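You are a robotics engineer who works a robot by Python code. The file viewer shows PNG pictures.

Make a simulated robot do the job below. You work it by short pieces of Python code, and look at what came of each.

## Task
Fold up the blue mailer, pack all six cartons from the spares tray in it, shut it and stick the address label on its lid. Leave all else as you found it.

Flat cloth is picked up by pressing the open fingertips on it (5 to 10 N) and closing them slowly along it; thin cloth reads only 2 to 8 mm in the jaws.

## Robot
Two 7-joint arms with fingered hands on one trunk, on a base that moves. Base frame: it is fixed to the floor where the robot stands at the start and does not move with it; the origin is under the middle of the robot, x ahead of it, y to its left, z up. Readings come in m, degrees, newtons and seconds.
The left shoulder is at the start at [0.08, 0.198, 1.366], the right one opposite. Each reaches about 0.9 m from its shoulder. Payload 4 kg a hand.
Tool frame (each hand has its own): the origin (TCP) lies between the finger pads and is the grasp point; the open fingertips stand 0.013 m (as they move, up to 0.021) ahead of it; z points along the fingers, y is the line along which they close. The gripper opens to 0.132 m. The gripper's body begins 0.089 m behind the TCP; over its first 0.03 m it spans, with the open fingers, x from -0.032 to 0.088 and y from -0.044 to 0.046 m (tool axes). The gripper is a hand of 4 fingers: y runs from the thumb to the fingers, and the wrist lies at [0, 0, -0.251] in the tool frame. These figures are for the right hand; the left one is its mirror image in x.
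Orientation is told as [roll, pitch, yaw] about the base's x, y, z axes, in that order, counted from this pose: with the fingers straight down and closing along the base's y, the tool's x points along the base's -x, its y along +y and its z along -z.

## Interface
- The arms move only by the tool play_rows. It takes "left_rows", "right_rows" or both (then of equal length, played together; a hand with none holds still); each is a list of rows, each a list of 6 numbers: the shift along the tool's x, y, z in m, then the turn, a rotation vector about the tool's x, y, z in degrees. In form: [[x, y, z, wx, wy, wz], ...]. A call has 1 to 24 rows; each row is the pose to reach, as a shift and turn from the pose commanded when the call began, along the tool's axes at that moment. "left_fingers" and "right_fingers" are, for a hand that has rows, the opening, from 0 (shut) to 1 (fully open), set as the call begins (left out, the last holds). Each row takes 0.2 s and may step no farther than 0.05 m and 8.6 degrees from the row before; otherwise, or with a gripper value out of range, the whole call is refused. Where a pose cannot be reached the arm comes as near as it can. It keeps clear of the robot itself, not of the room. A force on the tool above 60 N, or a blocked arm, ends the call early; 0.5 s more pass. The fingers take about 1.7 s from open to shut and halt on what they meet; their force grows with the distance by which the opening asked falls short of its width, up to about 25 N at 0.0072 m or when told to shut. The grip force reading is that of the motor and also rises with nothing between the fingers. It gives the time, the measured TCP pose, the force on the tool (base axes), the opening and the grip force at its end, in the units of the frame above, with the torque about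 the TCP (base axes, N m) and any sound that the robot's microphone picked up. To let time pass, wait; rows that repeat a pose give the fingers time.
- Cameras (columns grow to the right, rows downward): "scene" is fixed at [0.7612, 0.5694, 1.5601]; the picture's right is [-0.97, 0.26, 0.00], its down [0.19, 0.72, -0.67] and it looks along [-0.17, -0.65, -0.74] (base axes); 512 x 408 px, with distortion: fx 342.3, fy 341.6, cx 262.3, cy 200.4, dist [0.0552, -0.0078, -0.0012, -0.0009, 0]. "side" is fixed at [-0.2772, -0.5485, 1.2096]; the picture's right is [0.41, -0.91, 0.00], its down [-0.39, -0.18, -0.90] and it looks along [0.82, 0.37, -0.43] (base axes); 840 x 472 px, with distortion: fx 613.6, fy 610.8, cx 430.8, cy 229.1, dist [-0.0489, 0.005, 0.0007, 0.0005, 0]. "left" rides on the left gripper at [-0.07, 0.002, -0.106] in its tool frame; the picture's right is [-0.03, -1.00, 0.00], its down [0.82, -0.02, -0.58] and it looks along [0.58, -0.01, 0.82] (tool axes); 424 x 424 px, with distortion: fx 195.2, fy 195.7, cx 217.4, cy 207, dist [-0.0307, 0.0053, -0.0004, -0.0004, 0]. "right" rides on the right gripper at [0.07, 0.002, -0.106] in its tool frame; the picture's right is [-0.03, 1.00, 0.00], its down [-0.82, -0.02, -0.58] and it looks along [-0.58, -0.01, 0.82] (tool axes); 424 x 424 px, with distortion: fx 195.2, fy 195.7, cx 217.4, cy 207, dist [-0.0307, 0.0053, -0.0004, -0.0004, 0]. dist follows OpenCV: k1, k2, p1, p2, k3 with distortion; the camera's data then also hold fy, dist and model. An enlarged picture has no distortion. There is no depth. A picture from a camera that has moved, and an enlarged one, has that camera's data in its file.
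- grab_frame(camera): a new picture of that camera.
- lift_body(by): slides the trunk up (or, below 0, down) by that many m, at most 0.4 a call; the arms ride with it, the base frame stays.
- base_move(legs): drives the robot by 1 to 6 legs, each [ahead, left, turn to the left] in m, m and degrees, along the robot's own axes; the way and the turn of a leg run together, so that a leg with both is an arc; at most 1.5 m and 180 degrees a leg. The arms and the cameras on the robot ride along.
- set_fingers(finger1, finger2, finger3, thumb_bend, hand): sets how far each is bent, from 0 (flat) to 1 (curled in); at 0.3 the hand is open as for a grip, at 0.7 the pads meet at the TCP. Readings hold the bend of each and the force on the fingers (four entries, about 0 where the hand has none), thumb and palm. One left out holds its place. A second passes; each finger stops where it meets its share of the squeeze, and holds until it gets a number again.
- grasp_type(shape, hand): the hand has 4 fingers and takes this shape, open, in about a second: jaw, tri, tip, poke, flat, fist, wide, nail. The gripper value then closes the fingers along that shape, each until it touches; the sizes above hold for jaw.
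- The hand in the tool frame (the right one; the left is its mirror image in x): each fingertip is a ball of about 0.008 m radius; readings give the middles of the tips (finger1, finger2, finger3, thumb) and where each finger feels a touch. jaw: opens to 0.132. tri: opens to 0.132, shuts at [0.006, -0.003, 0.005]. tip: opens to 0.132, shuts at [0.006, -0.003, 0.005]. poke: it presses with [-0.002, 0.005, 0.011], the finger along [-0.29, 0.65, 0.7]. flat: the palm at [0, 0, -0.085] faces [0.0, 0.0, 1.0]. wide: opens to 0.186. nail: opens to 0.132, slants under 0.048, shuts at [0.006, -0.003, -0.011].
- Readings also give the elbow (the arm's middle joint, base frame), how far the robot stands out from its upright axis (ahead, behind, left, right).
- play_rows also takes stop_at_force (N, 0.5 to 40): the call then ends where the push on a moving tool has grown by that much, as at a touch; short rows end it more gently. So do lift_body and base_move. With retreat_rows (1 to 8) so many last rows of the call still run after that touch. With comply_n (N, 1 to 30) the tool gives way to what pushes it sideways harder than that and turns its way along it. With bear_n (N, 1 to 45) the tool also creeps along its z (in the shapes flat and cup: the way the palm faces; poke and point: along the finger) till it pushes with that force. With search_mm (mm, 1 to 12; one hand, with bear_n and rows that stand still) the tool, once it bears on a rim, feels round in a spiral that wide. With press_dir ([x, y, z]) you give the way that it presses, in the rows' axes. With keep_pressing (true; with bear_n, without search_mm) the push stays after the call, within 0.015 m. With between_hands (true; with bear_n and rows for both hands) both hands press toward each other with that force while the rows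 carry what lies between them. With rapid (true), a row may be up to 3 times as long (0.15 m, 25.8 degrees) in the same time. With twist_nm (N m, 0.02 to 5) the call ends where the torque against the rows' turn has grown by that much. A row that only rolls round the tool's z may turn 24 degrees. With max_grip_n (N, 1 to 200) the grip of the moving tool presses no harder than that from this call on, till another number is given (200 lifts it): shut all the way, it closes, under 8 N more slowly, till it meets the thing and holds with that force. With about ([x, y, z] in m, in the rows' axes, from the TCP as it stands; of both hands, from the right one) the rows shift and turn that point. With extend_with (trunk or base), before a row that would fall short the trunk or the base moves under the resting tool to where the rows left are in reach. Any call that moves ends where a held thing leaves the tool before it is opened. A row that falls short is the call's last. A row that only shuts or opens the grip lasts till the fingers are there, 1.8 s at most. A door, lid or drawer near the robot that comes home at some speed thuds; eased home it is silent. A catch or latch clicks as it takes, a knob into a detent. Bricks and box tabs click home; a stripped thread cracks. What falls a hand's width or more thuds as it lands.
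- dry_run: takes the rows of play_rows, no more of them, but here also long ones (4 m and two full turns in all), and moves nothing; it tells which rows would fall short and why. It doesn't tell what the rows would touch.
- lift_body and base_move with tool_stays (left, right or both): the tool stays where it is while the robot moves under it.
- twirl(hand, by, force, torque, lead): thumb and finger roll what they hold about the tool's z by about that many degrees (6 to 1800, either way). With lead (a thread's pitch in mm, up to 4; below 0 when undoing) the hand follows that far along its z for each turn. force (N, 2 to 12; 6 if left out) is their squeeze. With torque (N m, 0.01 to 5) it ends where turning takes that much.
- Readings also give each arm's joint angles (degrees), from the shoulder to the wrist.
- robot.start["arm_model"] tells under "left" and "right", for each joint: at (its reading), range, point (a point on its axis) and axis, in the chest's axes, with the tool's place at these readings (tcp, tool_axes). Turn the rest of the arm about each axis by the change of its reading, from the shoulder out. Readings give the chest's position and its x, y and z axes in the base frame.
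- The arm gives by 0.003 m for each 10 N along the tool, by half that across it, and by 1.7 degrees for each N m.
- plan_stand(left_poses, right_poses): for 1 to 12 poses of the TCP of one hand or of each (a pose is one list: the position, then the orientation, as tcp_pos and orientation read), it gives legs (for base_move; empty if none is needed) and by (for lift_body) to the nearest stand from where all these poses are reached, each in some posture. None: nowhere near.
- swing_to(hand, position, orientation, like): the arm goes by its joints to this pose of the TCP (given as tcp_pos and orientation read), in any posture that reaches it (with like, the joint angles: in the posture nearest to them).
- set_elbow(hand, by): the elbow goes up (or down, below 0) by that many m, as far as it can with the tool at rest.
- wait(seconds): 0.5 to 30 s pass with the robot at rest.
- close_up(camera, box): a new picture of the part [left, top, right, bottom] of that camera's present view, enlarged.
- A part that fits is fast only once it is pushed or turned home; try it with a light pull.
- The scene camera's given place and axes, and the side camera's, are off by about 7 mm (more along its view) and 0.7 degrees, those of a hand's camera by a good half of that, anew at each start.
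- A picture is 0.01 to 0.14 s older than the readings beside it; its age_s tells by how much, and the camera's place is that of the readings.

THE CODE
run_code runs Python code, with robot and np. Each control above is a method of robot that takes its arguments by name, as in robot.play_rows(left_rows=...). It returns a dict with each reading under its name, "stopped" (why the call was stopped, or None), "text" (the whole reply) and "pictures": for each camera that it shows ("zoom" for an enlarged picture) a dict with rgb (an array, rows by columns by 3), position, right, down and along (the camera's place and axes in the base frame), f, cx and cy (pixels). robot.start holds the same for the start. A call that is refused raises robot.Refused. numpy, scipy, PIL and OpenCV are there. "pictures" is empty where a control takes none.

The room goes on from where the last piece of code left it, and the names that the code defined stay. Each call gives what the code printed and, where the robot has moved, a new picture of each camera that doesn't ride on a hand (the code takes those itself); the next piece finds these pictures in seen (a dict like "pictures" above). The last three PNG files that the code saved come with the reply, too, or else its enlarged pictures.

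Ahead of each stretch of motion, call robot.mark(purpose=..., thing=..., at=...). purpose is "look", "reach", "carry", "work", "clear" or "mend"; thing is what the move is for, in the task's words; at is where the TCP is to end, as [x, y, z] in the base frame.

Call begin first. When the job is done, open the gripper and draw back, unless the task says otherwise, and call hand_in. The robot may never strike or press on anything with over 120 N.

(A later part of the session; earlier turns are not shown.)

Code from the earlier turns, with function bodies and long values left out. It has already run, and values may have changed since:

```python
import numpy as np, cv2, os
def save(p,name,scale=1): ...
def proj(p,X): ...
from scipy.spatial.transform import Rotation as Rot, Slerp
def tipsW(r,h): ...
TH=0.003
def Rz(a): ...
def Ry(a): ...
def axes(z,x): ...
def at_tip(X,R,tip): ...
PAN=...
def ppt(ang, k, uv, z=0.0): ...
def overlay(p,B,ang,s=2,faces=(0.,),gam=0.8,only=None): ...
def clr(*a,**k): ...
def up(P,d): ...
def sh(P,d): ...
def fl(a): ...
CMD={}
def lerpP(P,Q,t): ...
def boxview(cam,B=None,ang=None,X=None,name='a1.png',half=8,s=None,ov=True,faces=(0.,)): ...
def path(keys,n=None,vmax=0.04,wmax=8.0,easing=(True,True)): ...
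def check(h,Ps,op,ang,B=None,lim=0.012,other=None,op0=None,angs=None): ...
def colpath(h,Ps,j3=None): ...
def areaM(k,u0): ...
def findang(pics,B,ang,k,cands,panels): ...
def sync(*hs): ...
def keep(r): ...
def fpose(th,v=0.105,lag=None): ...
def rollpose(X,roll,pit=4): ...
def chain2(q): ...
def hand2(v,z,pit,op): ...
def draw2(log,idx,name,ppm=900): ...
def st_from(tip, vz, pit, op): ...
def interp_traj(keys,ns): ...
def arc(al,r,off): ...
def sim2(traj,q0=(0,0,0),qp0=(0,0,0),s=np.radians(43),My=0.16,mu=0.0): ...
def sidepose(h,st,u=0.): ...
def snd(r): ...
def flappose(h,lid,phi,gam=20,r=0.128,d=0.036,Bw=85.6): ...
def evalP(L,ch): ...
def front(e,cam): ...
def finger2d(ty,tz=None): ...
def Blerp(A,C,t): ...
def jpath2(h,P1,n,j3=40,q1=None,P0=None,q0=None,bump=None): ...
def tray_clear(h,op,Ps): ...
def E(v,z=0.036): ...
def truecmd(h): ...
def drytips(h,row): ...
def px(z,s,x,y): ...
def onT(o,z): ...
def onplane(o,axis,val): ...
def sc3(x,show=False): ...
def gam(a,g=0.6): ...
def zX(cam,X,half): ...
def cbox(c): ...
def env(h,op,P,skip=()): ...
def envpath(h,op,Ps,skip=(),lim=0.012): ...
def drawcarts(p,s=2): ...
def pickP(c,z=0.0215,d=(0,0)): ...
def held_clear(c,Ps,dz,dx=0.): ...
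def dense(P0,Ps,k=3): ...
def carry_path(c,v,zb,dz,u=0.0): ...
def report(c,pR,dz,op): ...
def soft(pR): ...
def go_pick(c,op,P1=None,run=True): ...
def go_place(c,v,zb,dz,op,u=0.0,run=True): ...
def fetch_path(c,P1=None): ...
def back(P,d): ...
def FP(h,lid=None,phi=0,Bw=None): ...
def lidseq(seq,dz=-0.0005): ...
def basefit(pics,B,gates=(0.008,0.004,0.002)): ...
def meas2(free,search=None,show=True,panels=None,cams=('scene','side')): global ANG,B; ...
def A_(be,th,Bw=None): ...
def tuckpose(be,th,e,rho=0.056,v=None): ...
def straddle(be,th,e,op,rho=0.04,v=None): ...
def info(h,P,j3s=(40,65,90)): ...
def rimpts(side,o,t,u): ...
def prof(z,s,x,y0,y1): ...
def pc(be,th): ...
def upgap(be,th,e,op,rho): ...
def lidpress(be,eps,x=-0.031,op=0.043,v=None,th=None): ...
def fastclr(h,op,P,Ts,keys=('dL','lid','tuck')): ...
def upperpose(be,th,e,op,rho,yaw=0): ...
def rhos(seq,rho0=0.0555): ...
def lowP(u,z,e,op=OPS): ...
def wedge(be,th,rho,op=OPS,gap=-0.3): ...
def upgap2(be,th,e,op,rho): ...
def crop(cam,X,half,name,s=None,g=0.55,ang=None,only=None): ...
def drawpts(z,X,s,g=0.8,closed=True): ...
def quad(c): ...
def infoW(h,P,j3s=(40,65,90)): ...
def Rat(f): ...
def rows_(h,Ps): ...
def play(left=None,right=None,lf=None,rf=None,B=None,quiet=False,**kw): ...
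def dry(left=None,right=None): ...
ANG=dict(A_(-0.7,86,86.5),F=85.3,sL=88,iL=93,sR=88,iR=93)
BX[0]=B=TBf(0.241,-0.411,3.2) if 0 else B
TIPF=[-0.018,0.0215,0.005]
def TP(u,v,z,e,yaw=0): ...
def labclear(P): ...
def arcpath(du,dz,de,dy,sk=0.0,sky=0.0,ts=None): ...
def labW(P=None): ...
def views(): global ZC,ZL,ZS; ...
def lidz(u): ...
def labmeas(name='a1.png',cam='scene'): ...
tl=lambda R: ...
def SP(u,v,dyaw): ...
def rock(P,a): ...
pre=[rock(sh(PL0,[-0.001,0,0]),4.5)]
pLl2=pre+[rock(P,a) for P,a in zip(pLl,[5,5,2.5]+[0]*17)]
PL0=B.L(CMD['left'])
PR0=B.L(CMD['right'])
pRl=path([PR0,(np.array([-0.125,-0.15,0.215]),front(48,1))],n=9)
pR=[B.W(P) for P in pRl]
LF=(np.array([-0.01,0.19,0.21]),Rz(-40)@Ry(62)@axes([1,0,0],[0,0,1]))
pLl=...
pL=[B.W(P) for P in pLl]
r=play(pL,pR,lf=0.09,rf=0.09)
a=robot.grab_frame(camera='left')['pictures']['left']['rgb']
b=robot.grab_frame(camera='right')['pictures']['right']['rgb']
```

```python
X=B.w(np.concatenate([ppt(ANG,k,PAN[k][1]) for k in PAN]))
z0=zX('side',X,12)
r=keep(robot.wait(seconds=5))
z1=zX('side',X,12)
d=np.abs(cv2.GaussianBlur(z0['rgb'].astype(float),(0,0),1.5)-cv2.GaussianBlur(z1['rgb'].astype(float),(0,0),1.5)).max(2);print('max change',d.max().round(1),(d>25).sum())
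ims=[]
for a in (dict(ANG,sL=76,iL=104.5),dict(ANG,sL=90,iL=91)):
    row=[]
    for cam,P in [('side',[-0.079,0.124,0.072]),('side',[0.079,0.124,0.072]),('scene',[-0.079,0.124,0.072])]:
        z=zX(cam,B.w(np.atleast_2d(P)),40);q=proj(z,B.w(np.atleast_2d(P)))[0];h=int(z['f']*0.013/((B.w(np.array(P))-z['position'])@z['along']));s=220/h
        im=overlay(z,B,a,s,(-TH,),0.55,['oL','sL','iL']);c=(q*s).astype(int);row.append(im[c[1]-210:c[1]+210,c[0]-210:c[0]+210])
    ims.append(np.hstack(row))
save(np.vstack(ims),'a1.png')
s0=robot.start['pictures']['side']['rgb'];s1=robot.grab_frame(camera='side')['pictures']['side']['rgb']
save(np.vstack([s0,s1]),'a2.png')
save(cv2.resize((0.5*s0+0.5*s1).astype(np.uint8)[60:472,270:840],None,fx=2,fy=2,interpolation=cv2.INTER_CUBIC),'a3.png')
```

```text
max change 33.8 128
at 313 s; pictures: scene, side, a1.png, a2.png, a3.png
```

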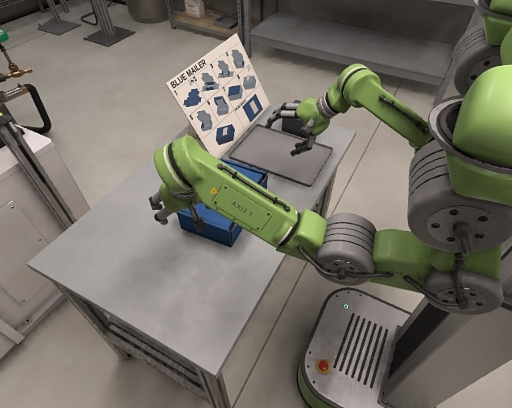

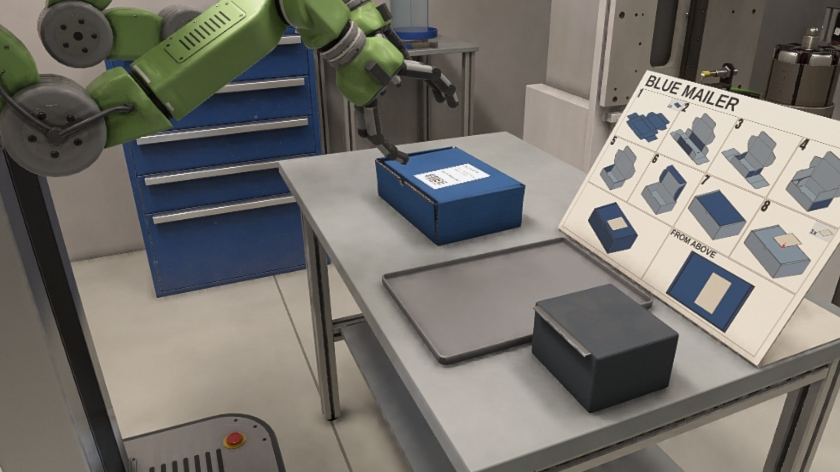

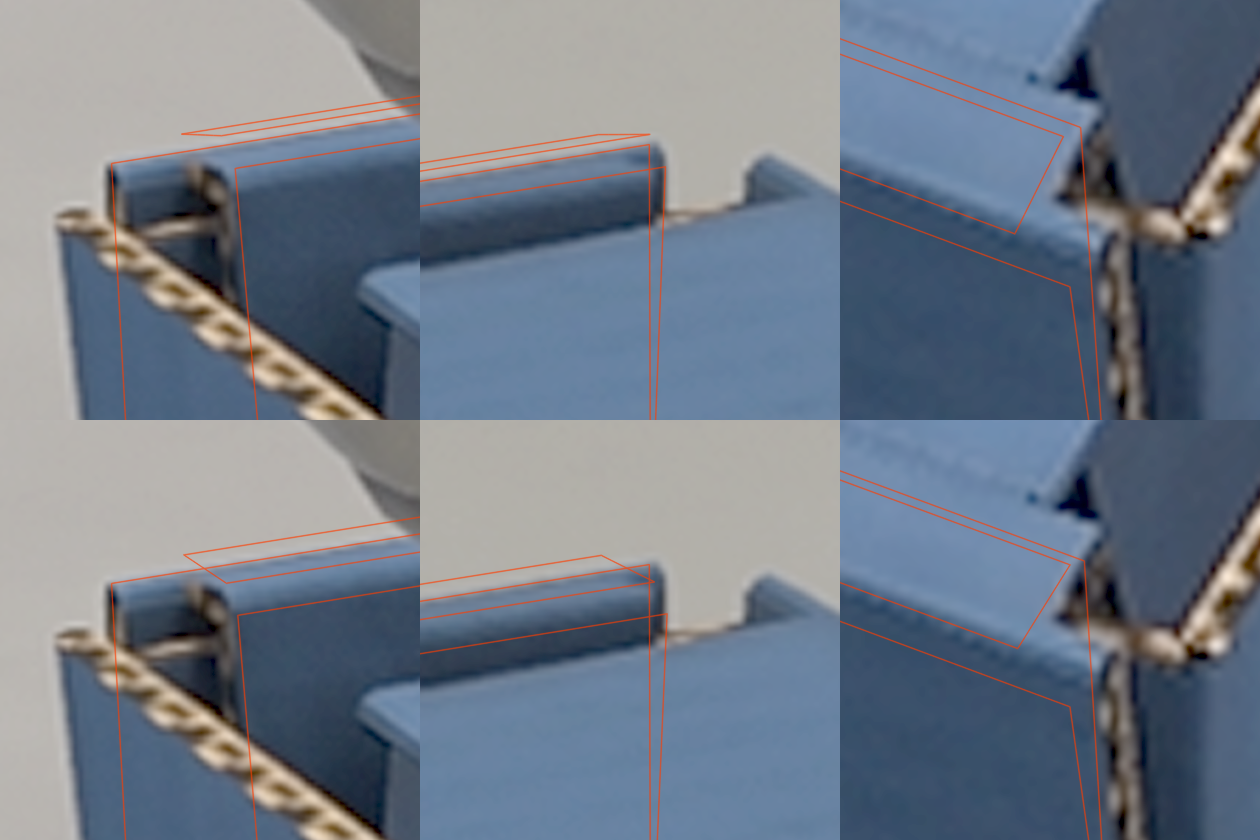

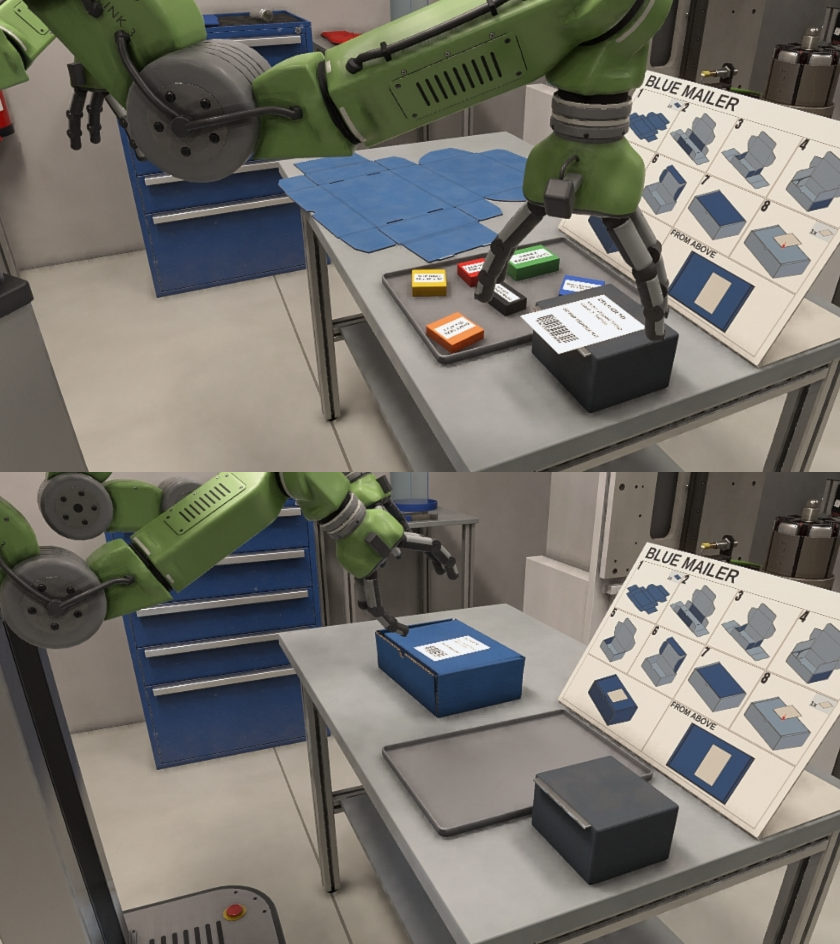

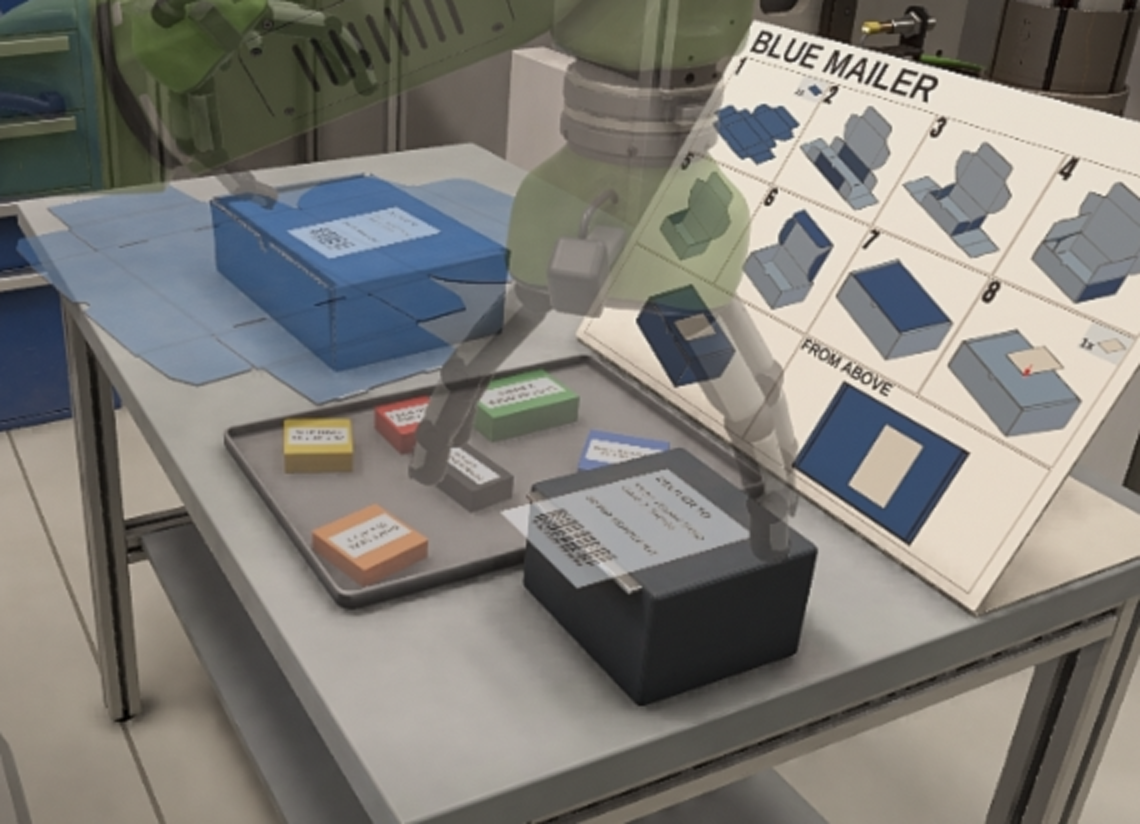

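```python
im=z1['rgb'].copy();im[d>15]=[255,0,0];save(cv2.resize(im,None,fx=1.4,fy=1.4),'a1.png')
print(np.argwhere(d>25).min(0),np.argwhere(d>25).max(0))
for h in ('left','right'):
    P=B.L(CMD[h]);print(h,min(v[0] for v in clr(h,0.09,P,ANG,B,0.3).values()))
```

```text
[ 45 169] [120 251]
left 117.3
right 117.3
at 313 s; pictures: a1.png
```

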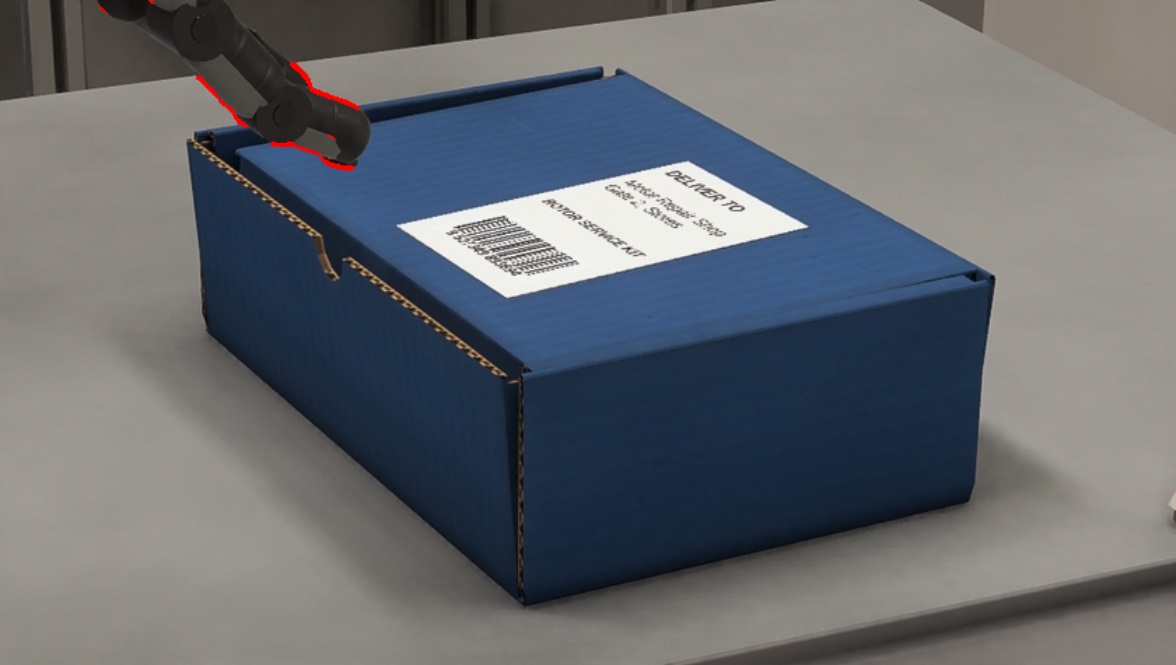

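Request:
hand_in()

```text
Handed in.
```

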